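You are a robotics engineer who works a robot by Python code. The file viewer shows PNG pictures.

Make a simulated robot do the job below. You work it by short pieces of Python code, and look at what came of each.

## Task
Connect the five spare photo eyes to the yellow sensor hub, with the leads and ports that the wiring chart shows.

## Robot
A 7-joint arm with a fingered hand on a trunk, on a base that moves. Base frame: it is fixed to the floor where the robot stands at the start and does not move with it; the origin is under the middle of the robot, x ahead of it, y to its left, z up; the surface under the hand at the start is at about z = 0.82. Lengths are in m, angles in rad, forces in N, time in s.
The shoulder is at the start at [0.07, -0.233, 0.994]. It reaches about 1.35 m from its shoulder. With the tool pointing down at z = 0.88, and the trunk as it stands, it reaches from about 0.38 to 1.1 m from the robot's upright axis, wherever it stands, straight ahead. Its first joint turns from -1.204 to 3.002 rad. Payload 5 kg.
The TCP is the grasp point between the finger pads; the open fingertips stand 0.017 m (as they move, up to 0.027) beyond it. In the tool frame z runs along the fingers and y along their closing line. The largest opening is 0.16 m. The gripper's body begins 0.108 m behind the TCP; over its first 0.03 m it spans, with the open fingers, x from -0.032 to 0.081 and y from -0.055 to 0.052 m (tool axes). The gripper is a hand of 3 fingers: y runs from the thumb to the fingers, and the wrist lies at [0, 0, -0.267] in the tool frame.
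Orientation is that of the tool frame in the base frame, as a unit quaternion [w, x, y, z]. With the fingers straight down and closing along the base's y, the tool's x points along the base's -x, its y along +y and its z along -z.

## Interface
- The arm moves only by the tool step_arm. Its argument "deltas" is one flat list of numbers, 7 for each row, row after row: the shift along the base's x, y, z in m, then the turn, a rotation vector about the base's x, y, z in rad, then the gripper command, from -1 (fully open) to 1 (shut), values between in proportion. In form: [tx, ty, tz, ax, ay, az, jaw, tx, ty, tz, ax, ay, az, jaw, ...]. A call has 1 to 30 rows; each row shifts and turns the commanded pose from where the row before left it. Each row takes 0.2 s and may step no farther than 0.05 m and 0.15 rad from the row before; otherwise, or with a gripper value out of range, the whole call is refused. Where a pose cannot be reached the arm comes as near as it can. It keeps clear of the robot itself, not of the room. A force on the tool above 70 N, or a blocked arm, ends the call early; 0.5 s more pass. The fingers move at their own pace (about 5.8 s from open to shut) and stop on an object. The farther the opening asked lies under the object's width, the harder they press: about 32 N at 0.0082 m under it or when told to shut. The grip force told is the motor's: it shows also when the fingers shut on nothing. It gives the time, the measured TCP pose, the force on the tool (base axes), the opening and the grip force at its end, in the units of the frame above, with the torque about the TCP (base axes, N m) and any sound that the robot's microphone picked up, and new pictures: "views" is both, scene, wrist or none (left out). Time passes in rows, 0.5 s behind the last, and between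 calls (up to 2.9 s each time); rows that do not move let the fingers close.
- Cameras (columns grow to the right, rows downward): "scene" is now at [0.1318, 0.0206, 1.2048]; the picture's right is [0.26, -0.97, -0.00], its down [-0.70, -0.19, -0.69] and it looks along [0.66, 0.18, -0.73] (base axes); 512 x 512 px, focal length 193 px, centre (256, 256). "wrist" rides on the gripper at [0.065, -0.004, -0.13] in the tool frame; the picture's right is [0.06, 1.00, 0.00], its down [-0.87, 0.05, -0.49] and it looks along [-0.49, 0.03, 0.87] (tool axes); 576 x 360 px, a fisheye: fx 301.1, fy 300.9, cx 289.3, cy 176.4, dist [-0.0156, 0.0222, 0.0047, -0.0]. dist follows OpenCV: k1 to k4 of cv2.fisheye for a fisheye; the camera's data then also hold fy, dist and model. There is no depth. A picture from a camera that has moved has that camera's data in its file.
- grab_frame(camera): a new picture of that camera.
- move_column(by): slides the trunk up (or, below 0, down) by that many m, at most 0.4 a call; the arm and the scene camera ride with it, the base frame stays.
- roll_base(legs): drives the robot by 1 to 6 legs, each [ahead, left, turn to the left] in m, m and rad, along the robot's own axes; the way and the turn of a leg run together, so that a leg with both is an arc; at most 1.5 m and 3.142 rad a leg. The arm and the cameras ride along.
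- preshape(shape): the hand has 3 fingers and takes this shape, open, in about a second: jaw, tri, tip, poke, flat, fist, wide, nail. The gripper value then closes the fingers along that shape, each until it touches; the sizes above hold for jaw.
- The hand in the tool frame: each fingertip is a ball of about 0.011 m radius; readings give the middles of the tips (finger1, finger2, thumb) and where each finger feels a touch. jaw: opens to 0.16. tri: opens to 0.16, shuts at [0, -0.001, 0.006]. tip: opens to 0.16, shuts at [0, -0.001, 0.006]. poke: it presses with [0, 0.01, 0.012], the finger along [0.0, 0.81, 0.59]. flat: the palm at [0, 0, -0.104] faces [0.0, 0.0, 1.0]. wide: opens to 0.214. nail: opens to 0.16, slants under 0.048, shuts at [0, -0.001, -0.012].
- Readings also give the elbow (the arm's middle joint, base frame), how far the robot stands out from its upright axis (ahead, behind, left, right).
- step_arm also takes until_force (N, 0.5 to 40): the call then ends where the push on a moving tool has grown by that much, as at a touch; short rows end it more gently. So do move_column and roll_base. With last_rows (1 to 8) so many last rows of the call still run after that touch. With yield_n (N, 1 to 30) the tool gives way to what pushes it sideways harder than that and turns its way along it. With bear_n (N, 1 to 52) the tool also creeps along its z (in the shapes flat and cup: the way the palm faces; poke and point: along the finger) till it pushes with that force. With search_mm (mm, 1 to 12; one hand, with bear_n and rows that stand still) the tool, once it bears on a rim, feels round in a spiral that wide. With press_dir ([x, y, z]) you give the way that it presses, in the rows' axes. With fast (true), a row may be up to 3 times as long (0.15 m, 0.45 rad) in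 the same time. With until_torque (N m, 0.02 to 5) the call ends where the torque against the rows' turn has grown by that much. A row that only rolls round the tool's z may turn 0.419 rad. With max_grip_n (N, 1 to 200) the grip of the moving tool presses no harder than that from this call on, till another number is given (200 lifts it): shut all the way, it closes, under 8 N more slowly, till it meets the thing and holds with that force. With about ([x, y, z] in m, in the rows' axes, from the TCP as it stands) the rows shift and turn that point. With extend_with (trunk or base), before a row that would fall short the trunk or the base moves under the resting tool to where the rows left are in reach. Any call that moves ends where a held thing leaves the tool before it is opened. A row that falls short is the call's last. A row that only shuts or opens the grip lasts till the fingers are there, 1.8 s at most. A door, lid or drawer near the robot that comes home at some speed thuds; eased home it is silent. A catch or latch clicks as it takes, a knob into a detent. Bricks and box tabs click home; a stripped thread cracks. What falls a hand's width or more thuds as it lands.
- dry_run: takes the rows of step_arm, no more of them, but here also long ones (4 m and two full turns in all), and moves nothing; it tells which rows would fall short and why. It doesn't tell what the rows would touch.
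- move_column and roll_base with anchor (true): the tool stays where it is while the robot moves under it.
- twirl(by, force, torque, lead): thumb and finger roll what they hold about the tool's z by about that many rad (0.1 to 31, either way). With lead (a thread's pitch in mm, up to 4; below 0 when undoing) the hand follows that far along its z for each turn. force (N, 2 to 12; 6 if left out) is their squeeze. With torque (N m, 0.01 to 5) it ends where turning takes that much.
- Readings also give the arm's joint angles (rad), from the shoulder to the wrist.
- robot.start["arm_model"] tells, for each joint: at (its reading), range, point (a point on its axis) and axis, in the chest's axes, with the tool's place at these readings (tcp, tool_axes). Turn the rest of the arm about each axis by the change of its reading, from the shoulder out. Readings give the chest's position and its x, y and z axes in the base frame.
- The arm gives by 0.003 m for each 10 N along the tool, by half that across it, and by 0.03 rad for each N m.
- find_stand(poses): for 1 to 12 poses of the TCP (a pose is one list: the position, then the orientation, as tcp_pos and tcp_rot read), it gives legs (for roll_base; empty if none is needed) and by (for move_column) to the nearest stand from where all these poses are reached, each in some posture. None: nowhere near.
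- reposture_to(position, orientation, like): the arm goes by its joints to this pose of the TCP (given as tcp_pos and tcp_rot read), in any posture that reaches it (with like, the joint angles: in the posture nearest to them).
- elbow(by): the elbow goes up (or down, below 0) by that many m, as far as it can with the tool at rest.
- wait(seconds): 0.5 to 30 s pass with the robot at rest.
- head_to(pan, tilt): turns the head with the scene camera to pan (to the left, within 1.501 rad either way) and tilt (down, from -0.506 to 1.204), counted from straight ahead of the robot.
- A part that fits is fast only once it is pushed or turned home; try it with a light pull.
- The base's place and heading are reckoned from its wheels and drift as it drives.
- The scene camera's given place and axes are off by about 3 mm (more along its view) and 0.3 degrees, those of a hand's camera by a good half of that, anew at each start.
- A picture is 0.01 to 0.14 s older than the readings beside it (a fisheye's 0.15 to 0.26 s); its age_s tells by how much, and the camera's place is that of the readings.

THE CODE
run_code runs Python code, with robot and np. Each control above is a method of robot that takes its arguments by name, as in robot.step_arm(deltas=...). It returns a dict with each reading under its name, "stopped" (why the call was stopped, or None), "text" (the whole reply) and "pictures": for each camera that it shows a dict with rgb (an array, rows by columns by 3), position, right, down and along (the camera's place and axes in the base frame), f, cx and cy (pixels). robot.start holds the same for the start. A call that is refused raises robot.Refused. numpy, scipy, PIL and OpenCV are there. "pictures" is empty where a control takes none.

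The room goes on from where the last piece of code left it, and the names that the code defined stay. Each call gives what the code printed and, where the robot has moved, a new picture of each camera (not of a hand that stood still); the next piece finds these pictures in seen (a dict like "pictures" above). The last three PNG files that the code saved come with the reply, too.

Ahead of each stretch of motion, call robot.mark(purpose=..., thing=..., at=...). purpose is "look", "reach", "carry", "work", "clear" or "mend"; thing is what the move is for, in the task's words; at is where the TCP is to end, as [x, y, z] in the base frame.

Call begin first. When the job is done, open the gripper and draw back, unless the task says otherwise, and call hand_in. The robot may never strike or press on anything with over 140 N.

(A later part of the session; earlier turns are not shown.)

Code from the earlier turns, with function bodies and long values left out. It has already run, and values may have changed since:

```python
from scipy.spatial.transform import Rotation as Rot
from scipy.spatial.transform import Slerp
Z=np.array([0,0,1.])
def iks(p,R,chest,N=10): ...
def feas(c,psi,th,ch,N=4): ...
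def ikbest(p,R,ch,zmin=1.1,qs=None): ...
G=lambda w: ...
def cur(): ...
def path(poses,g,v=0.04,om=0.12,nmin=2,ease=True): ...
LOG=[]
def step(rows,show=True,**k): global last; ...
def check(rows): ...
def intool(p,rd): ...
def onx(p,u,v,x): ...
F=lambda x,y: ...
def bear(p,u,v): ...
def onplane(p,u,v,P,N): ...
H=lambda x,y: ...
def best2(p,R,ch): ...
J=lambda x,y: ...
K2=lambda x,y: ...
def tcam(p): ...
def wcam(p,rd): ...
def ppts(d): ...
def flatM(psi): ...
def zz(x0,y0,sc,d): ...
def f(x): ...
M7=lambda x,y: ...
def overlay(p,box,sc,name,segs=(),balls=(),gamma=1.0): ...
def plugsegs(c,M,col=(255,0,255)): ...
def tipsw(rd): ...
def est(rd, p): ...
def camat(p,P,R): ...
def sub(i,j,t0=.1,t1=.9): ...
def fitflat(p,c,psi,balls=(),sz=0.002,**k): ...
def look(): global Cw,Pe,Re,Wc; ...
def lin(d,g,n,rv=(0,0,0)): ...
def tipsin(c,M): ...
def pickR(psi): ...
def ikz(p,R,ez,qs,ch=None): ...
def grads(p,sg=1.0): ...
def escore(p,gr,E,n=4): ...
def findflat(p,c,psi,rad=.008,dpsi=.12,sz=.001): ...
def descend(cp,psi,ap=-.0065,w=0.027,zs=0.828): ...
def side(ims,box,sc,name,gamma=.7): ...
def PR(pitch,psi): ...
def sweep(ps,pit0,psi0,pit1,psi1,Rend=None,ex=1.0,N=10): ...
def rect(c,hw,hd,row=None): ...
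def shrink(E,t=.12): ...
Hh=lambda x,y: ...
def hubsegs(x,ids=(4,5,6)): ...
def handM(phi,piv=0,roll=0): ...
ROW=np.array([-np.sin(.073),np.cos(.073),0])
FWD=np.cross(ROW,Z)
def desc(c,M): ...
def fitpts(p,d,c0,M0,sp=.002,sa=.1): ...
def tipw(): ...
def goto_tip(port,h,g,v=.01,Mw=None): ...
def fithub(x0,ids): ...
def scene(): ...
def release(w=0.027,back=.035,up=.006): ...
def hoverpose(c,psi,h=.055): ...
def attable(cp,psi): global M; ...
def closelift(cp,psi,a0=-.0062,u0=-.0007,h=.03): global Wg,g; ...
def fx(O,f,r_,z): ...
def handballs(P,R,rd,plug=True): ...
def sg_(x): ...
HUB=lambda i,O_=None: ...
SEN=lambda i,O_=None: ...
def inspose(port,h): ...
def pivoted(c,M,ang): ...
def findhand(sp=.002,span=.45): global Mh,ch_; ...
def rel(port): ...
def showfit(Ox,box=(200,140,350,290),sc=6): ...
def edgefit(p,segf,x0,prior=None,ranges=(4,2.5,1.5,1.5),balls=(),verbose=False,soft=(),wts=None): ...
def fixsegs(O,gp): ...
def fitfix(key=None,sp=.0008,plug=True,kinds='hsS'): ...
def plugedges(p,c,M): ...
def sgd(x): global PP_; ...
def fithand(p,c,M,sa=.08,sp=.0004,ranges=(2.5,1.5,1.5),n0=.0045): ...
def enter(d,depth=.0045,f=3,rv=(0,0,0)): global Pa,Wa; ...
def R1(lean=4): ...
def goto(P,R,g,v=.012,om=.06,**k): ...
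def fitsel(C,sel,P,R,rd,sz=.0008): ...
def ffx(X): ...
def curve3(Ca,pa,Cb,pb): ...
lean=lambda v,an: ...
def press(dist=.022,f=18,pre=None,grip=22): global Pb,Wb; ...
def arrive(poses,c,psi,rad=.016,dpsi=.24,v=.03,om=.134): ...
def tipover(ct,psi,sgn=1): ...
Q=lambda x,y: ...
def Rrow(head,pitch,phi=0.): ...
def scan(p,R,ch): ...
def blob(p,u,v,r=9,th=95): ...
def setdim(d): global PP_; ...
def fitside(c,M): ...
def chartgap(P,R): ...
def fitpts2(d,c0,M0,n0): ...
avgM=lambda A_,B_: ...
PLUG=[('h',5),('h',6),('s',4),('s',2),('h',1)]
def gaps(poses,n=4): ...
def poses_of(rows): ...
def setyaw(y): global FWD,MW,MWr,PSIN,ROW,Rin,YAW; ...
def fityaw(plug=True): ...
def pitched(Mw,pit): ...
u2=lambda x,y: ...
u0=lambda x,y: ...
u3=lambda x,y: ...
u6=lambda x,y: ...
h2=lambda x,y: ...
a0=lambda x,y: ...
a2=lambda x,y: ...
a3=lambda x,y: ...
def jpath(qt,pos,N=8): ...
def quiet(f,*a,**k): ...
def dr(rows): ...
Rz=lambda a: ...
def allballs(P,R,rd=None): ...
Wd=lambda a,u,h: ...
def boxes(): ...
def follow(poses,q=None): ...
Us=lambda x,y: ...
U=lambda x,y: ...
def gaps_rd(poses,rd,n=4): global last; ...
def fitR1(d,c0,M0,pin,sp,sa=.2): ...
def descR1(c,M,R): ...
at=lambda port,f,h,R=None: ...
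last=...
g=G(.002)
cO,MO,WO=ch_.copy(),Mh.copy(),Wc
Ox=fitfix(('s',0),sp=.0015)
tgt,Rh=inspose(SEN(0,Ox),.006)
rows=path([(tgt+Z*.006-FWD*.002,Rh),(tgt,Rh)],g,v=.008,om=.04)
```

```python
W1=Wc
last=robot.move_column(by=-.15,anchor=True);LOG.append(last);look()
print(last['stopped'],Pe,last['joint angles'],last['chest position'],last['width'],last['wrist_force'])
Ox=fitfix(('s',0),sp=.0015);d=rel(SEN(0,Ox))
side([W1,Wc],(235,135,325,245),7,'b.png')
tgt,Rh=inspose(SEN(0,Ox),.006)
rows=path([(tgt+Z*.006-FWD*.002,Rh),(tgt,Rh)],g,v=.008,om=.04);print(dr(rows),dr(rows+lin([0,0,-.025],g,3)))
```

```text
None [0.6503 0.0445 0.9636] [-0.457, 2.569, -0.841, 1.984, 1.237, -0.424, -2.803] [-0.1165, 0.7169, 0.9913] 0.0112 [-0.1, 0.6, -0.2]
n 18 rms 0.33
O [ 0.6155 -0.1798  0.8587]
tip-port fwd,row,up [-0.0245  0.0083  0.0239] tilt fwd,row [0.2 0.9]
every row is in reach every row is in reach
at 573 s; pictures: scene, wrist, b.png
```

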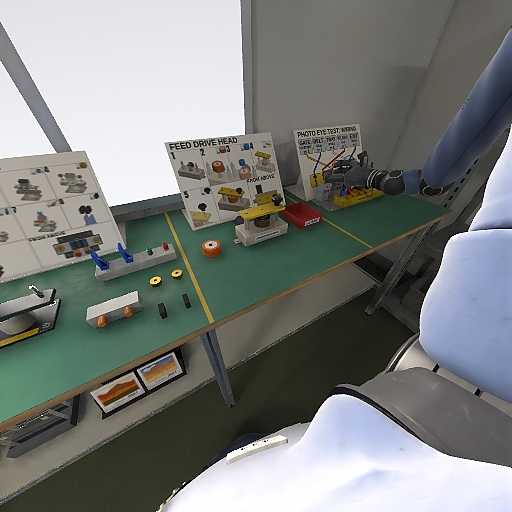

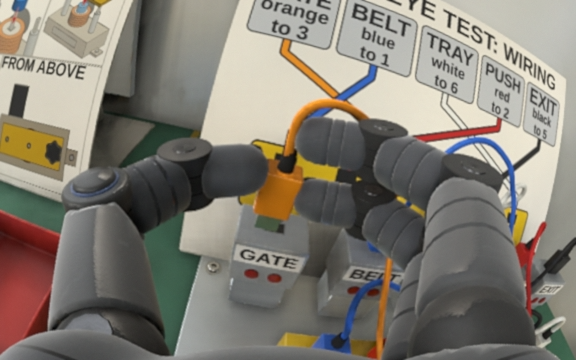

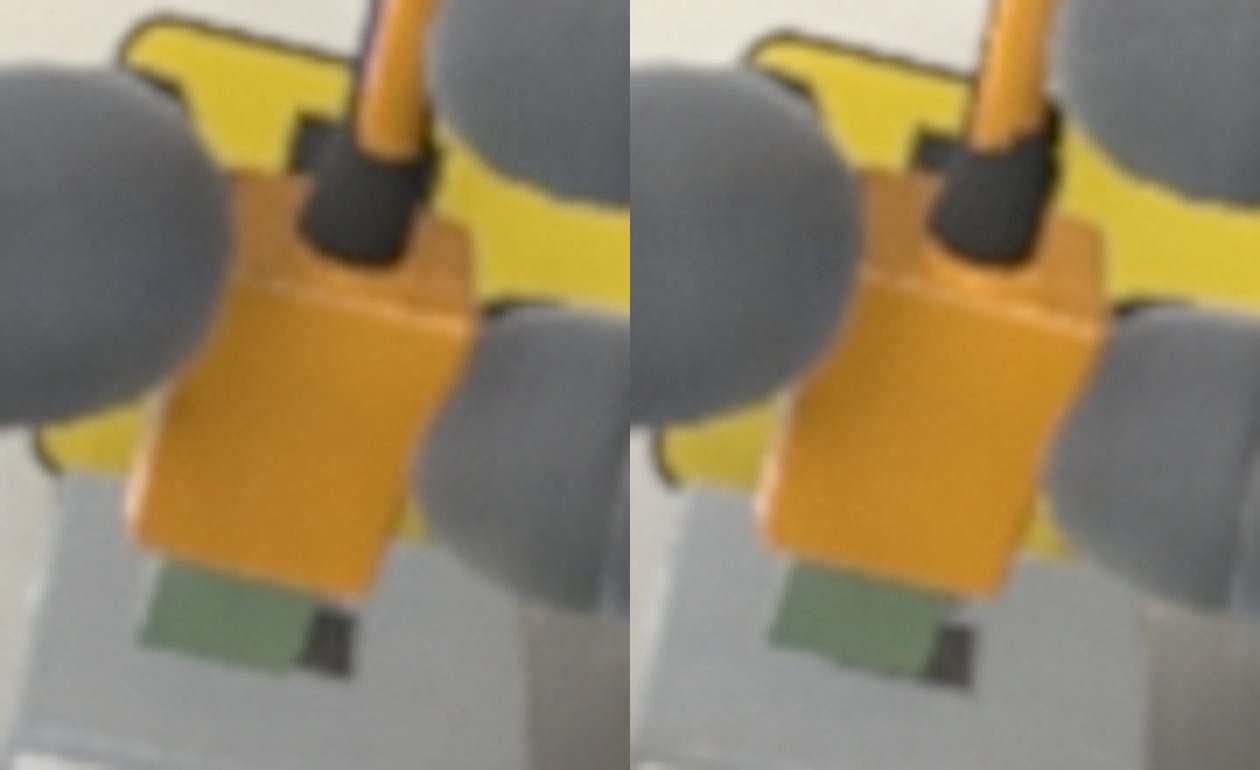

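```python
P0,R0=cur();Rc_=Rh@Re.T@R0;off=P0-Pe
rows=path([(tgt+off+Z*.006-FWD*.004,Rc_),(tgt+off,Rc_)],g,v=.007,om=.04);gaps(poses_of(rows+lin([0,0,-.02],g,2)))
W1=Wc;step(rows,show=False);look();print(last['stopped'],Pe,last['joint angles'],last['wrist_force'])
Ox=fitfix(('s',0),sp=.0015);d=rel(SEN(0,Ox));showfit(Ox,(200,140,350,310),6)
side([W1,Wc],(235,135,325,265),7,'b.png')
```

```text
[('sen0', (0.004, 7, 15)), ('plugs1', (0.0093, 7, 21)), ('sen1', (0.0106, 7, 21)), ('boots1', (0.0149, 6, 21))]
None [0.6749 0.0373 0.9447] [-0.365, 2.428, -0.712, 1.946, 1.021, -0.361, -2.857] [0.3, -0.5, -0.3]
n 20 rms 0.39
O [ 0.6152 -0.1815  0.8578]
tip-port fwd,row,up [-0.0003  0.0002  0.006 ] tilt fwd,row [-0.2 -0. ]
at 575 s; pictures: scene, wrist, a.png, b.png
```

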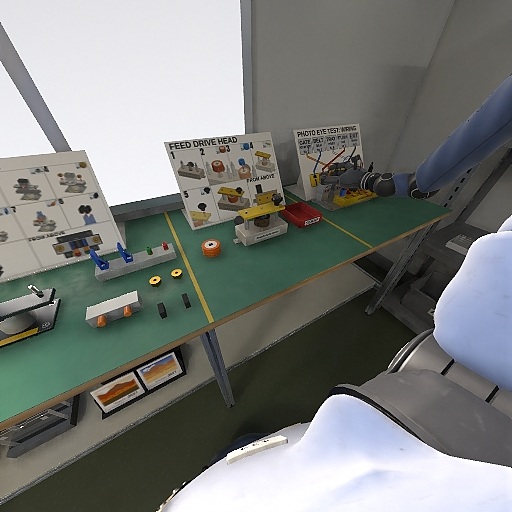

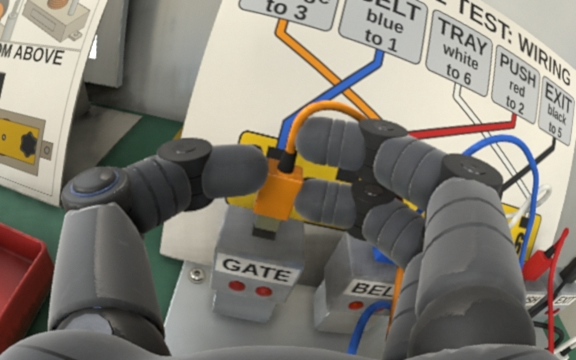

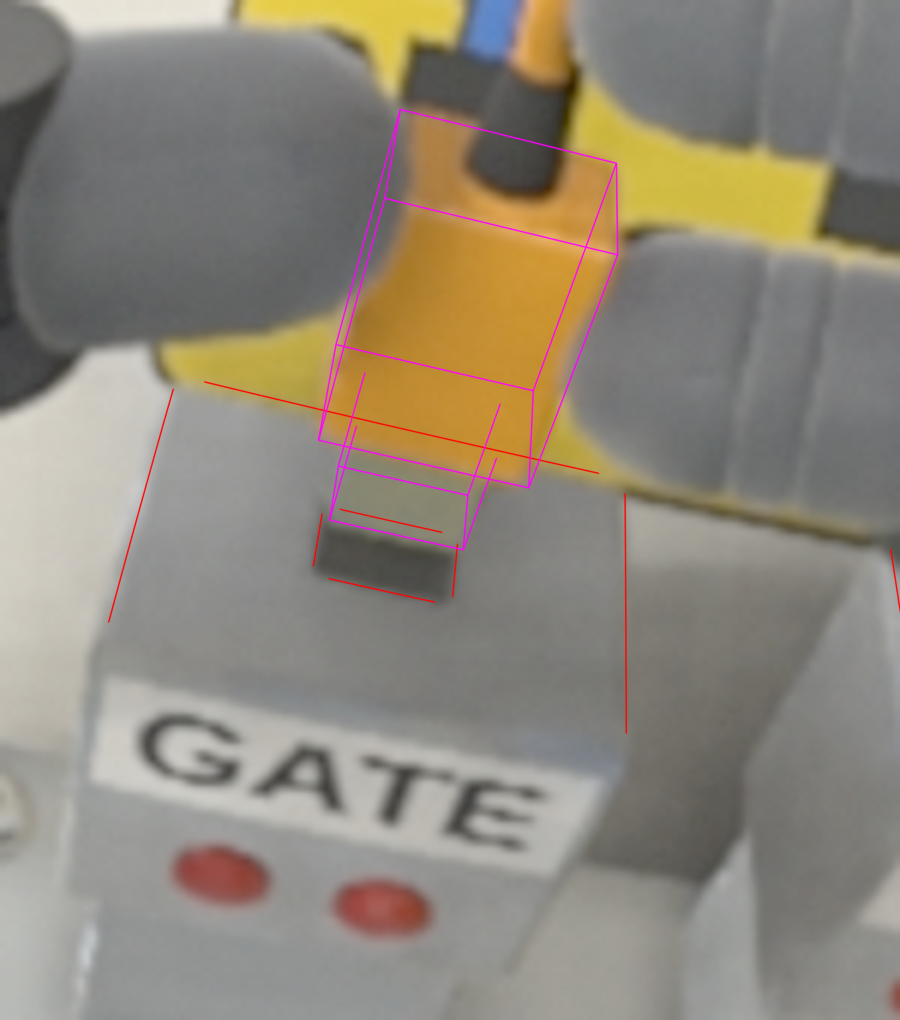

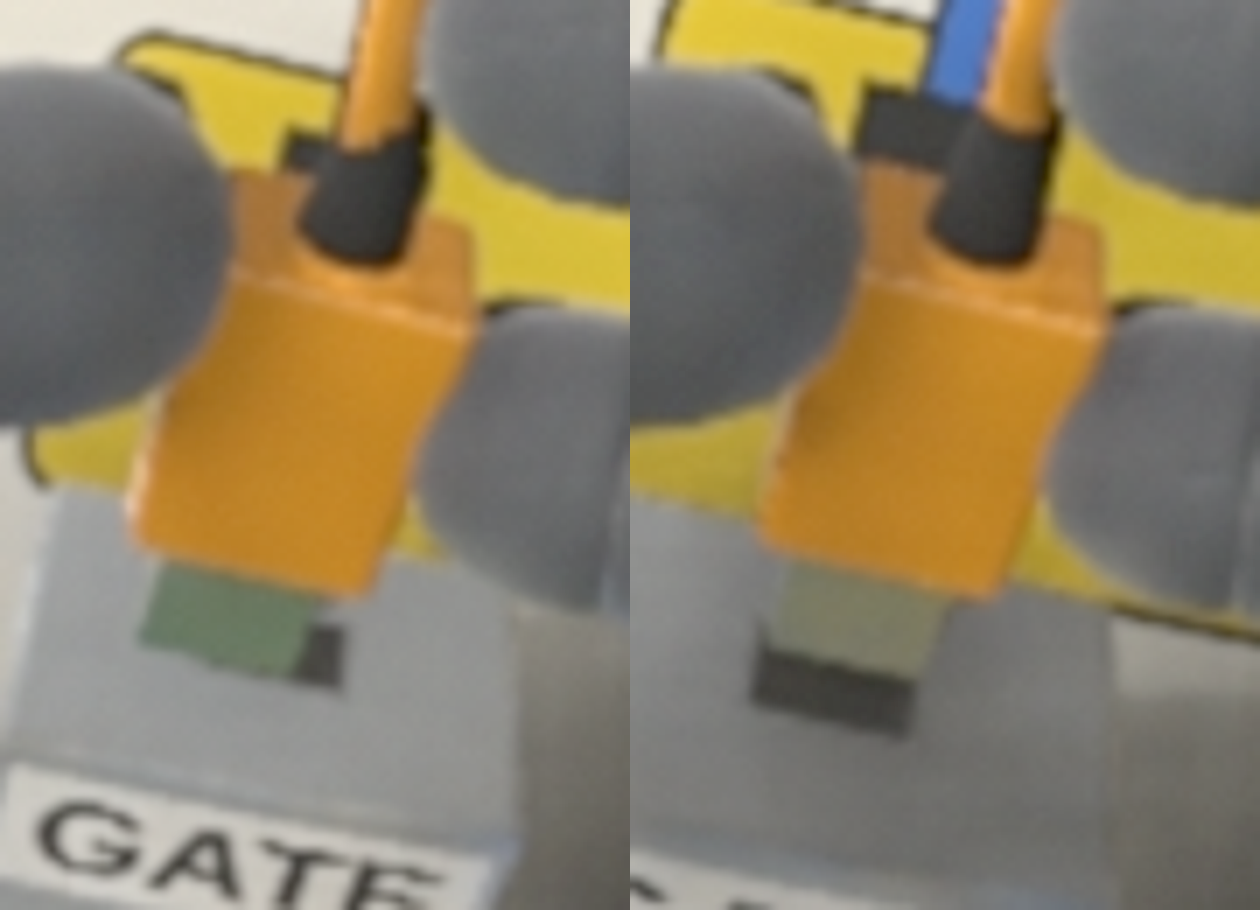

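```python
robot.mark(purpose='work',thing='orange lead plug into photo eye GATE',at=[.675,.037,.926])
enter(d,depth=.005)
```

```text
stopped in row 12: the force on the tool changed by as much as was asked; the commanded pose now lies on the row's line, as far along as the tool got [-1.6, 0.8, 0.9] 0.0112 moved [ 0.0017  0.0018 -0.0087] [0.6767 0.0391 0.936 ]
at 578 s; pictures: scene, wrist, b.png
```

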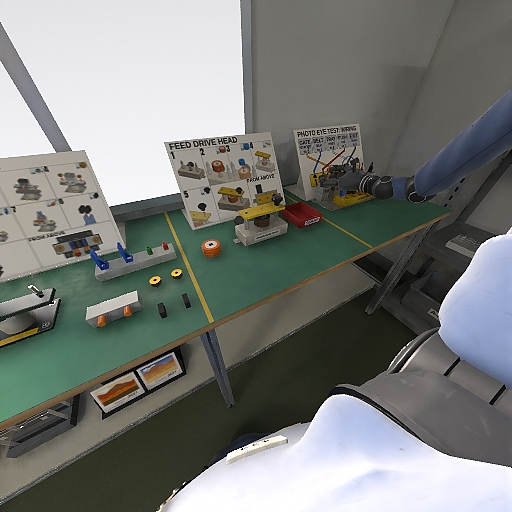

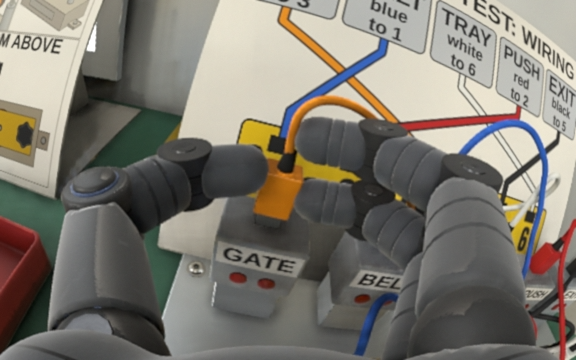

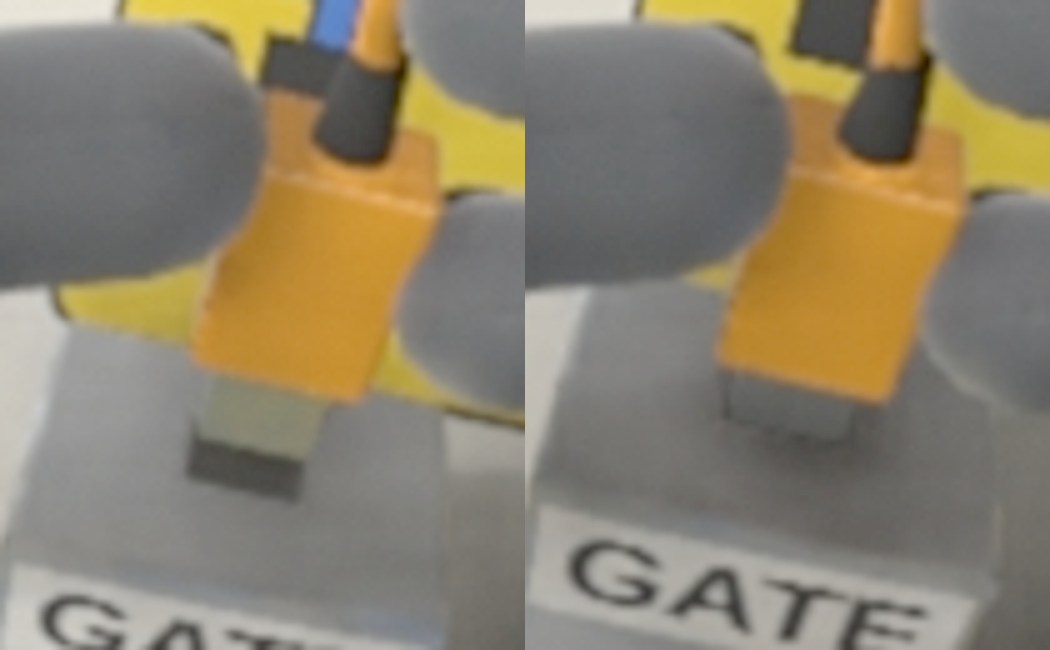

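```python
ok=press(dist=.021,f=18,grip=22);print(ok,last['joint angles'])
```

```text
heard snap stopped in row 15: the force on the tool changed by as much as was asked; the commanded pose now lies on the row's line, as far along as the tool got [0.1, 0.5, 3.3] 0.0074 22.0 moved [ 0.0005 -0.0006 -0.0095] [0.6772 0.0386 0.9265] [[0.0076, 0.0073, -0.0103], [-0.0143, 0.0081, -0.011], [-0.004, -0.0082, -0.0103]]
pull: stopped in row 4: the force on the tool changed by as much as was asked; the commanded pose now lies on the row's line, as far along as the tool got None [-0.0007 -0.0008 -0.0002] [1.4, -0.1, -1.1]
True [-0.337, 2.353, -0.675, 1.95, 0.965, -0.347, -2.92]
at 583 s; pictures: scene, wrist, b.png
```

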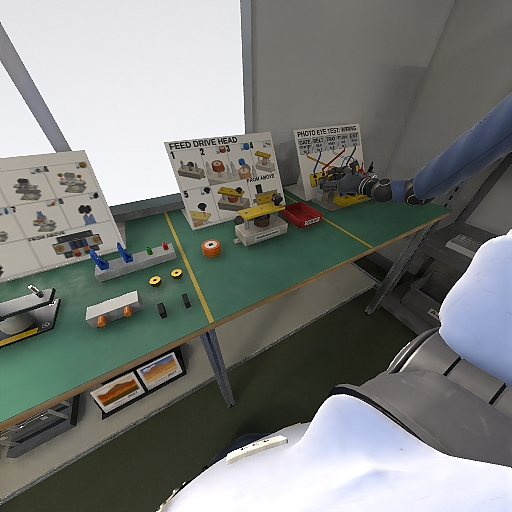

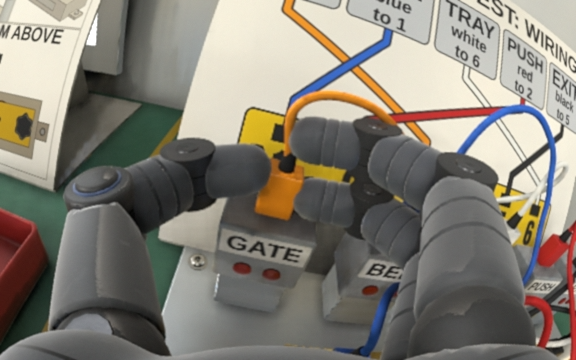

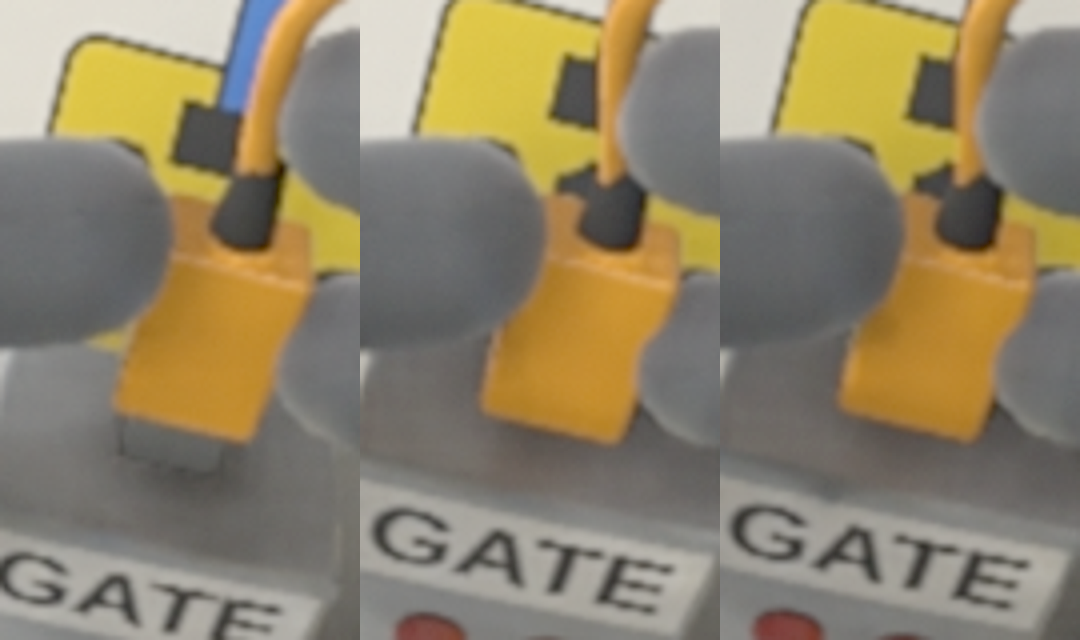

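```python
PLUG.append(('s',0))
P0,R0=cur();g=G(.022)
end=P0-FWD*.075+Z*.025+ROW*.008
robot.mark(purpose='clear',thing='orange lead plug in photo eye GATE',at=[float(x) for x in end])
rows=lin([0,0,0],g,3)+path([(P0-FWD*.02+Z*.005,R0),(end,R0)],g,v=.012,om=.05);print(dr(rows))
step(rows,show=False);look();print(last['stopped'],Pe,last['width'],last['wrist_force'],last.get('touch'),last.get('heard'),last['joint angles'])
```

```text
every row is in reach
None [0.6011 0.0388 0.952 ] 0.0225 [0.5, 0.4, 0.1] None None [-0.199, 2.4, -0.857, 2.07, 1.044, -0.298, -2.972]
at 586 s; pictures: scene, wrist
```

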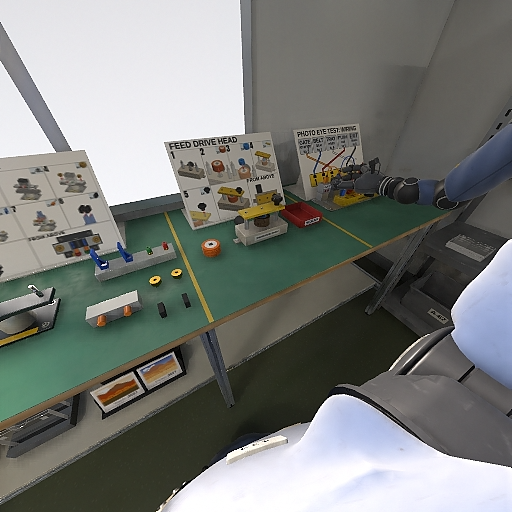

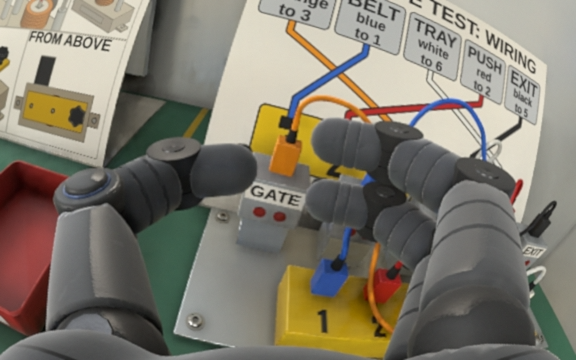

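```python
P0,R0=cur()
def faceR(a,yaw=0,roll=0):
    z=FWD*np.cos(a)-Z*np.sin(a);y=-ROW;return Rz(yaw)@np.stack([np.cross(y,z),y,z],1)@Rz(roll)
for a,yaw,roll,end in((.4,0,0,[.52,-.10,.96]),(.4,-.15,0,[.52,-.08,.96]),(.4,-.3,0,[.52,-.06,.96]),(.5,-.15,0,[.52,-.08,.97])):
    R=faceR(a,yaw,roll);Rm=Slerp([0,1],Rot.from_matrix([R0,R]))(.35).as_matrix()
    rows=path([(np.array([.54,.02,.972]),Rm),(np.array(end),R)],-1,v=.009,om=.05);print(a,yaw,len(rows),dr(rows),Rot.from_matrix(R0.T@R).as_rotvec())
```

```text
0.4 0 27 every row is in reach [ 0.0336 -0.2963  0.2128]
0.4 -0.15 24 every row is in reach [-0.1118 -0.3116  0.2499]
0.4 -0.3 21 every row is in reach [-0.2575 -0.3258  0.2862]
0.5 -0.15 24 every row is in reach [-0.0995 -0.411   0.2559]
at 586 s; pictures: scene, wrist
```

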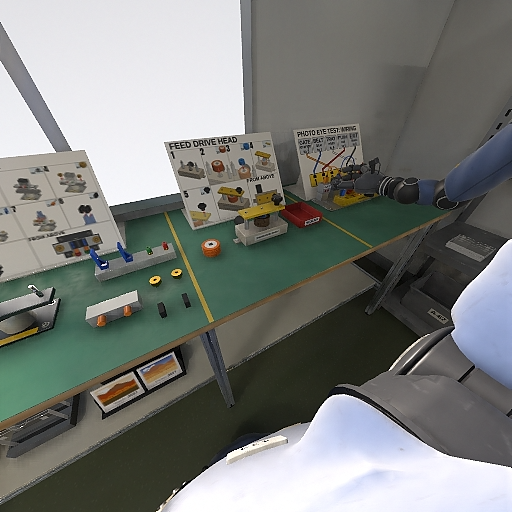

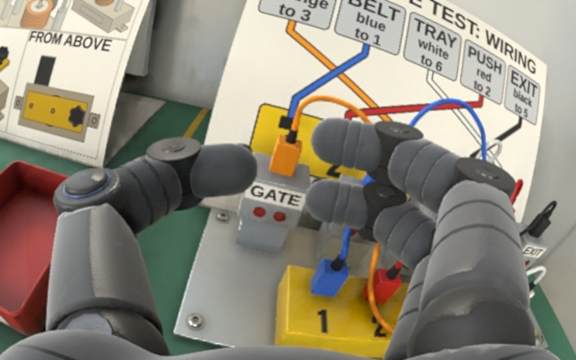

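```python
R=faceR(.28,-.1);end=[.505,-.095,.965];Rm=Slerp([0,1],Rot.from_matrix([R0,R]))(.35).as_matrix()
rows=path([(np.array([.535,.02,.972]),Rm),(np.array(end),R)],-1,v=.009,om=.05);print(len(rows),dr(rows));gaps(poses_of(rows))
robot.mark(purpose='clear',thing='sensor hub and photo eyes',at=end)
if check(rows):
    step(rows,show=False);look();print(last['stopped'],Pe,last['width'],last['wrist_force'],last.get('touch'),last.get('heard'),last['joint angles'])
    side([Wc],(110,40,470,270),4,'b.png',.8)
```

```text
27 every row is in reach
[('booth1', (0.0401, 0, 17)), ('plugh1', (0.0503, 0, 16)), ('booth2', (0.0555, 0, 20)), ('plugh2', (0.0623, 0, 20))]
None [ 0.5047 -0.0933  0.9647] 0.1599 [0.1, 0.3, -0.2] None None [0.031, 2.445, -1.103, 1.976, 0.85, -0.049, -2.604]
at 592 s; pictures: scene, wrist, b.png
```

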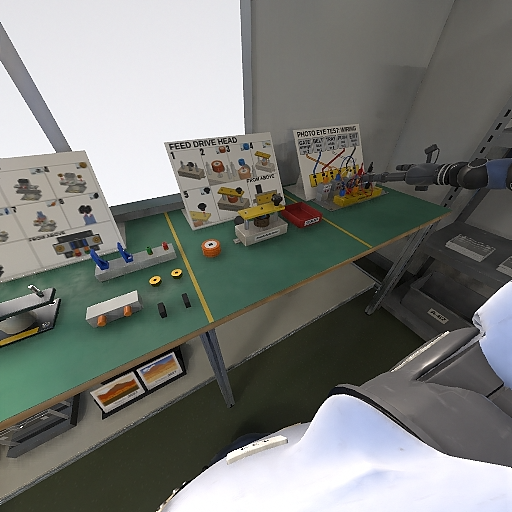

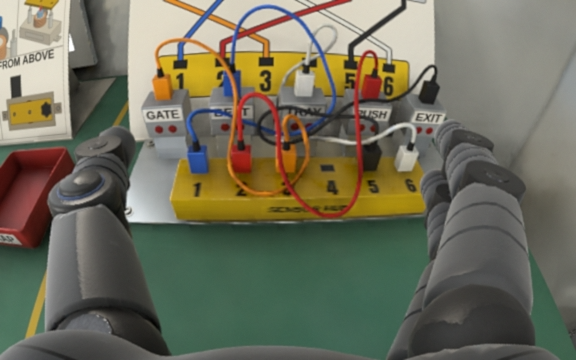

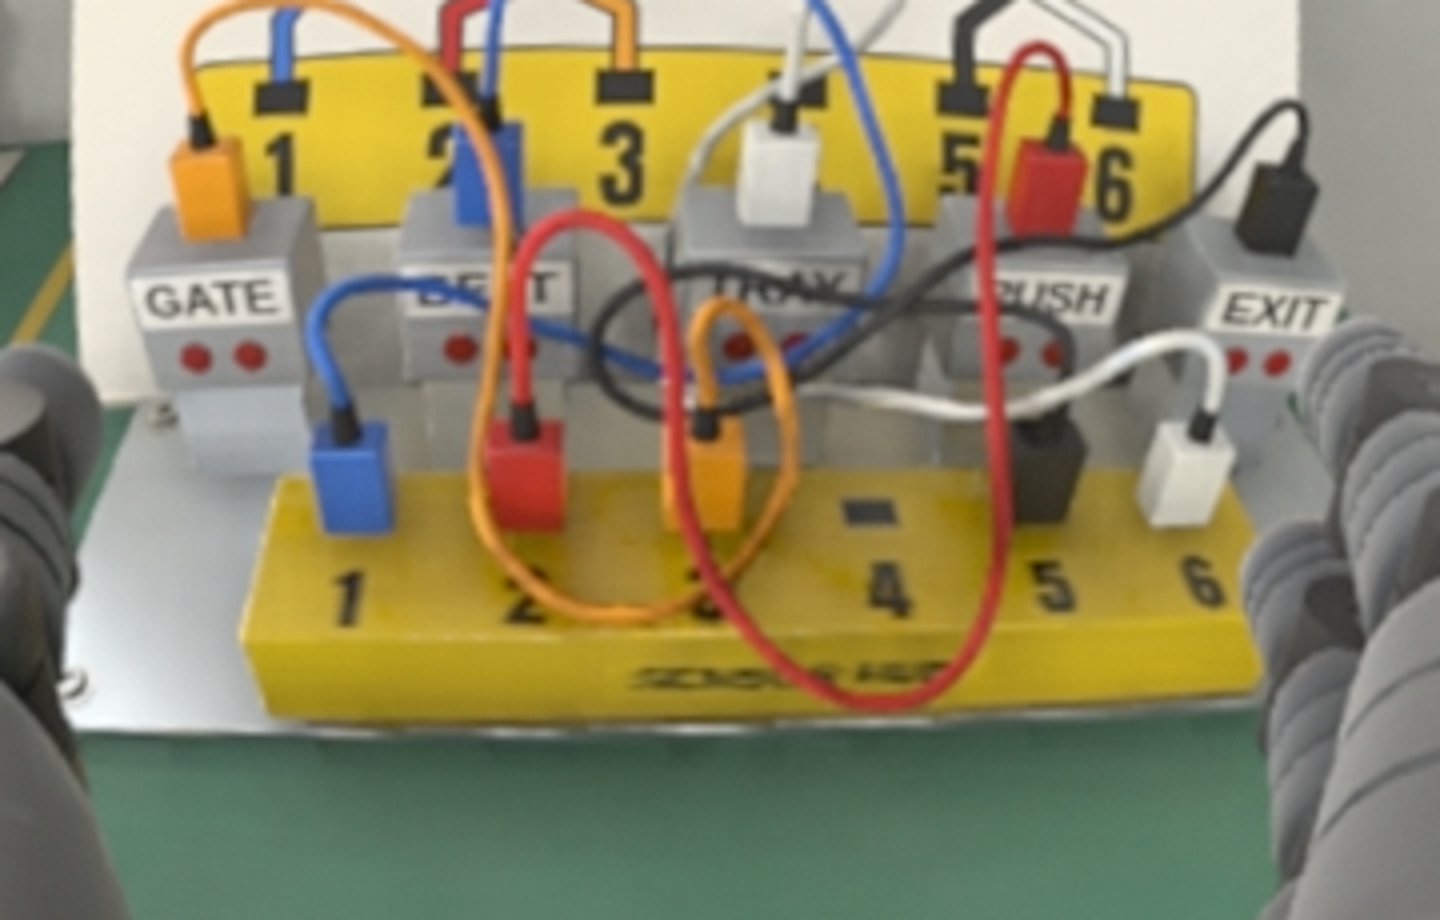

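```python
ims=[robot.grab_frame(camera='wrist')['pictures']['wrist']['rgb'].astype(float) for _ in range(5)]
A={'rgb':np.mean(ims,0).round().astype(np.uint8)}
side([A],(140,55,450,130),5,'a.png',.7);side([A],(170,125,440,200),6,'b.png',.7)
S_=scene();side([S_],(220,110,440,260),6,'c.png',.8)
print(PLUG)
```

```text
[('h', 5), ('h', 6), ('s', 4), ('s', 2), ('h', 1), ('s', 1), ('h', 3), ('s', 3), ('h', 2), ('s', 0)]
at 592 s; pictures: a.png, b.png, c.png
```

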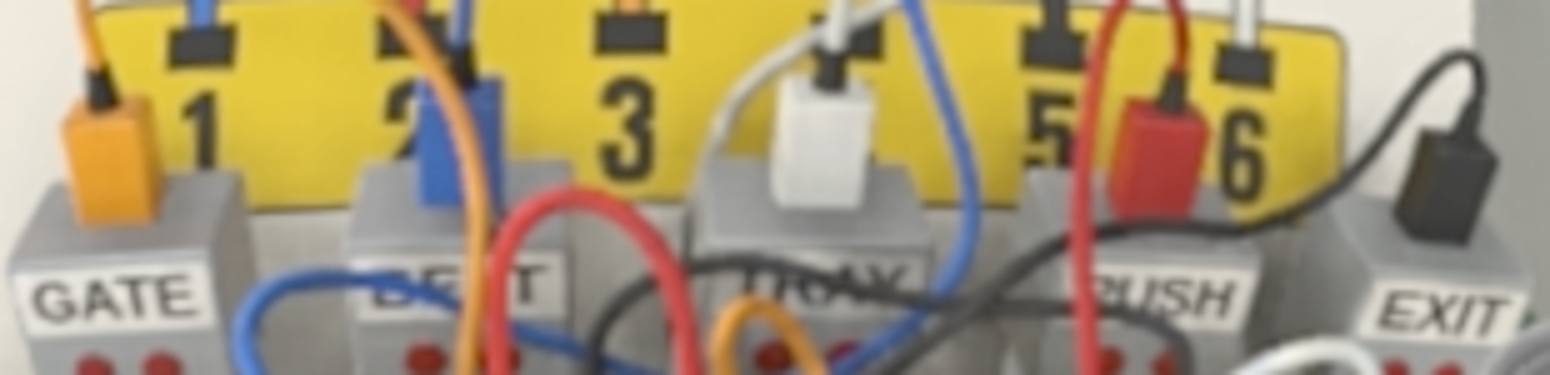

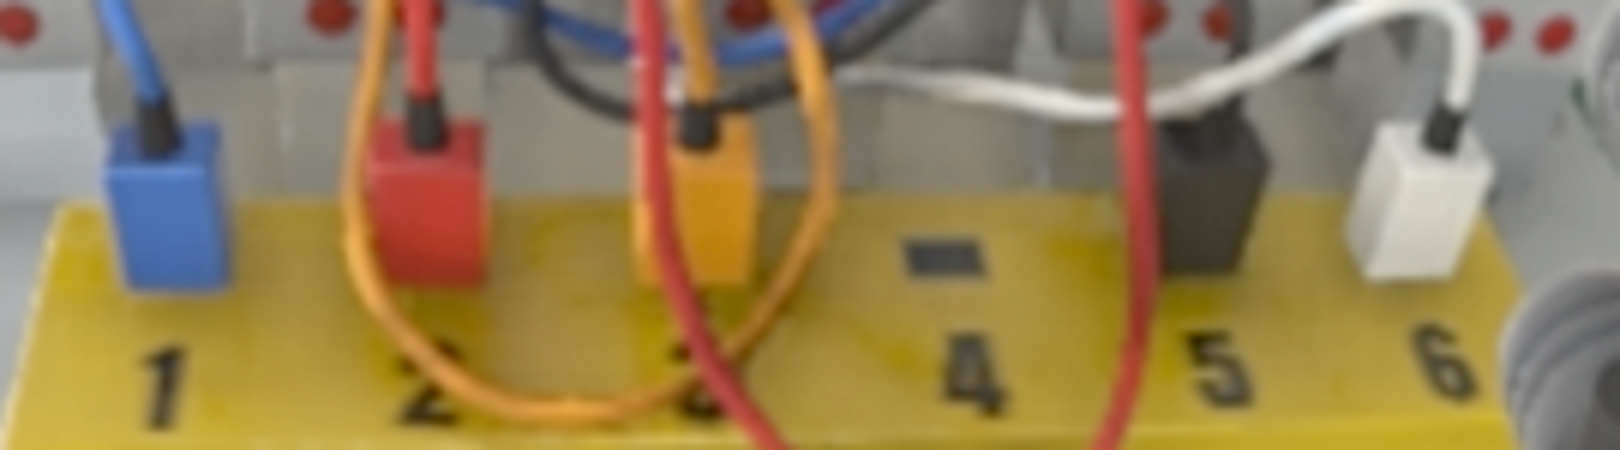

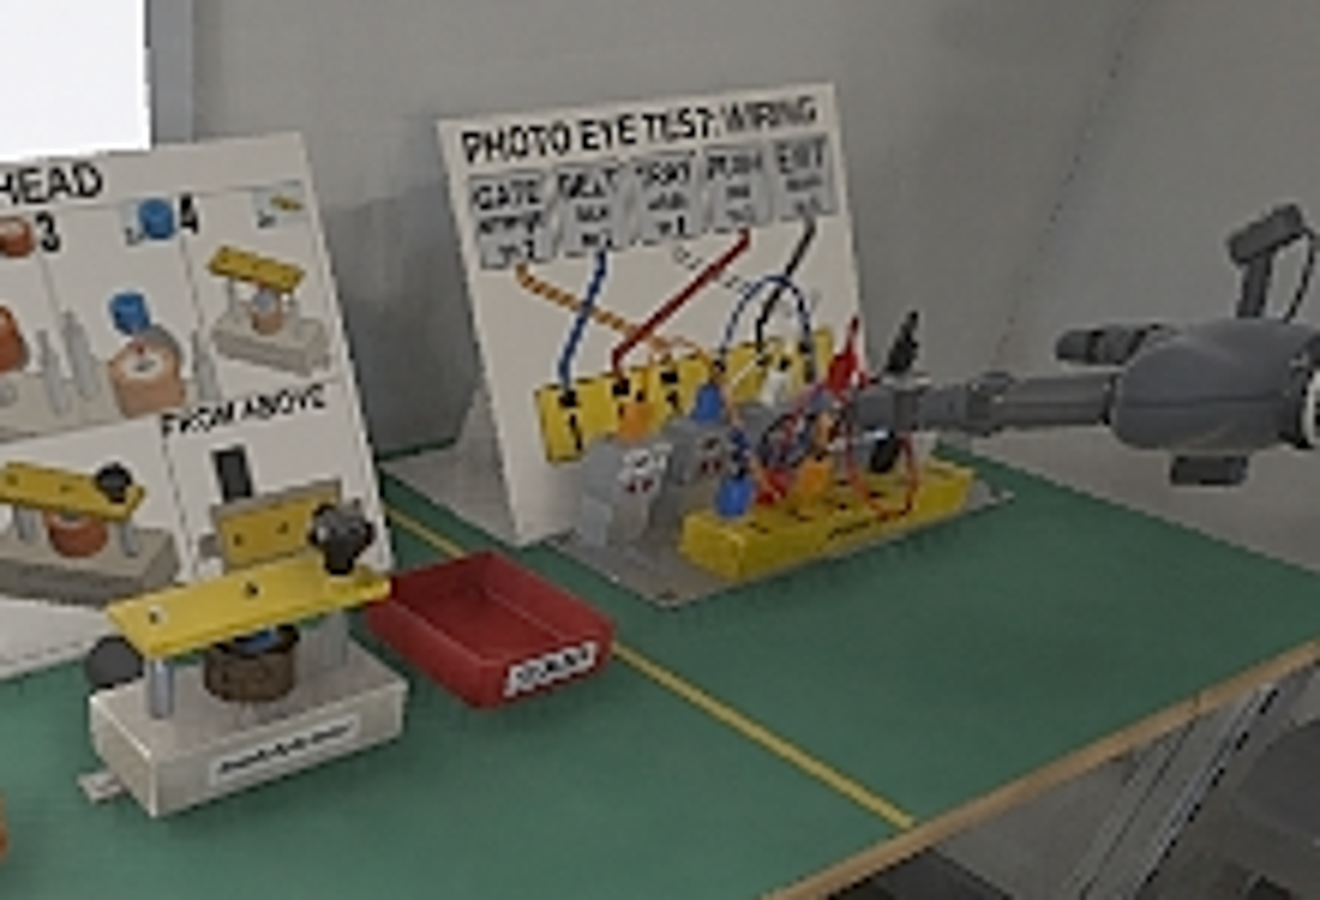

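Request:
hand_in()

```text
Handed in.
```

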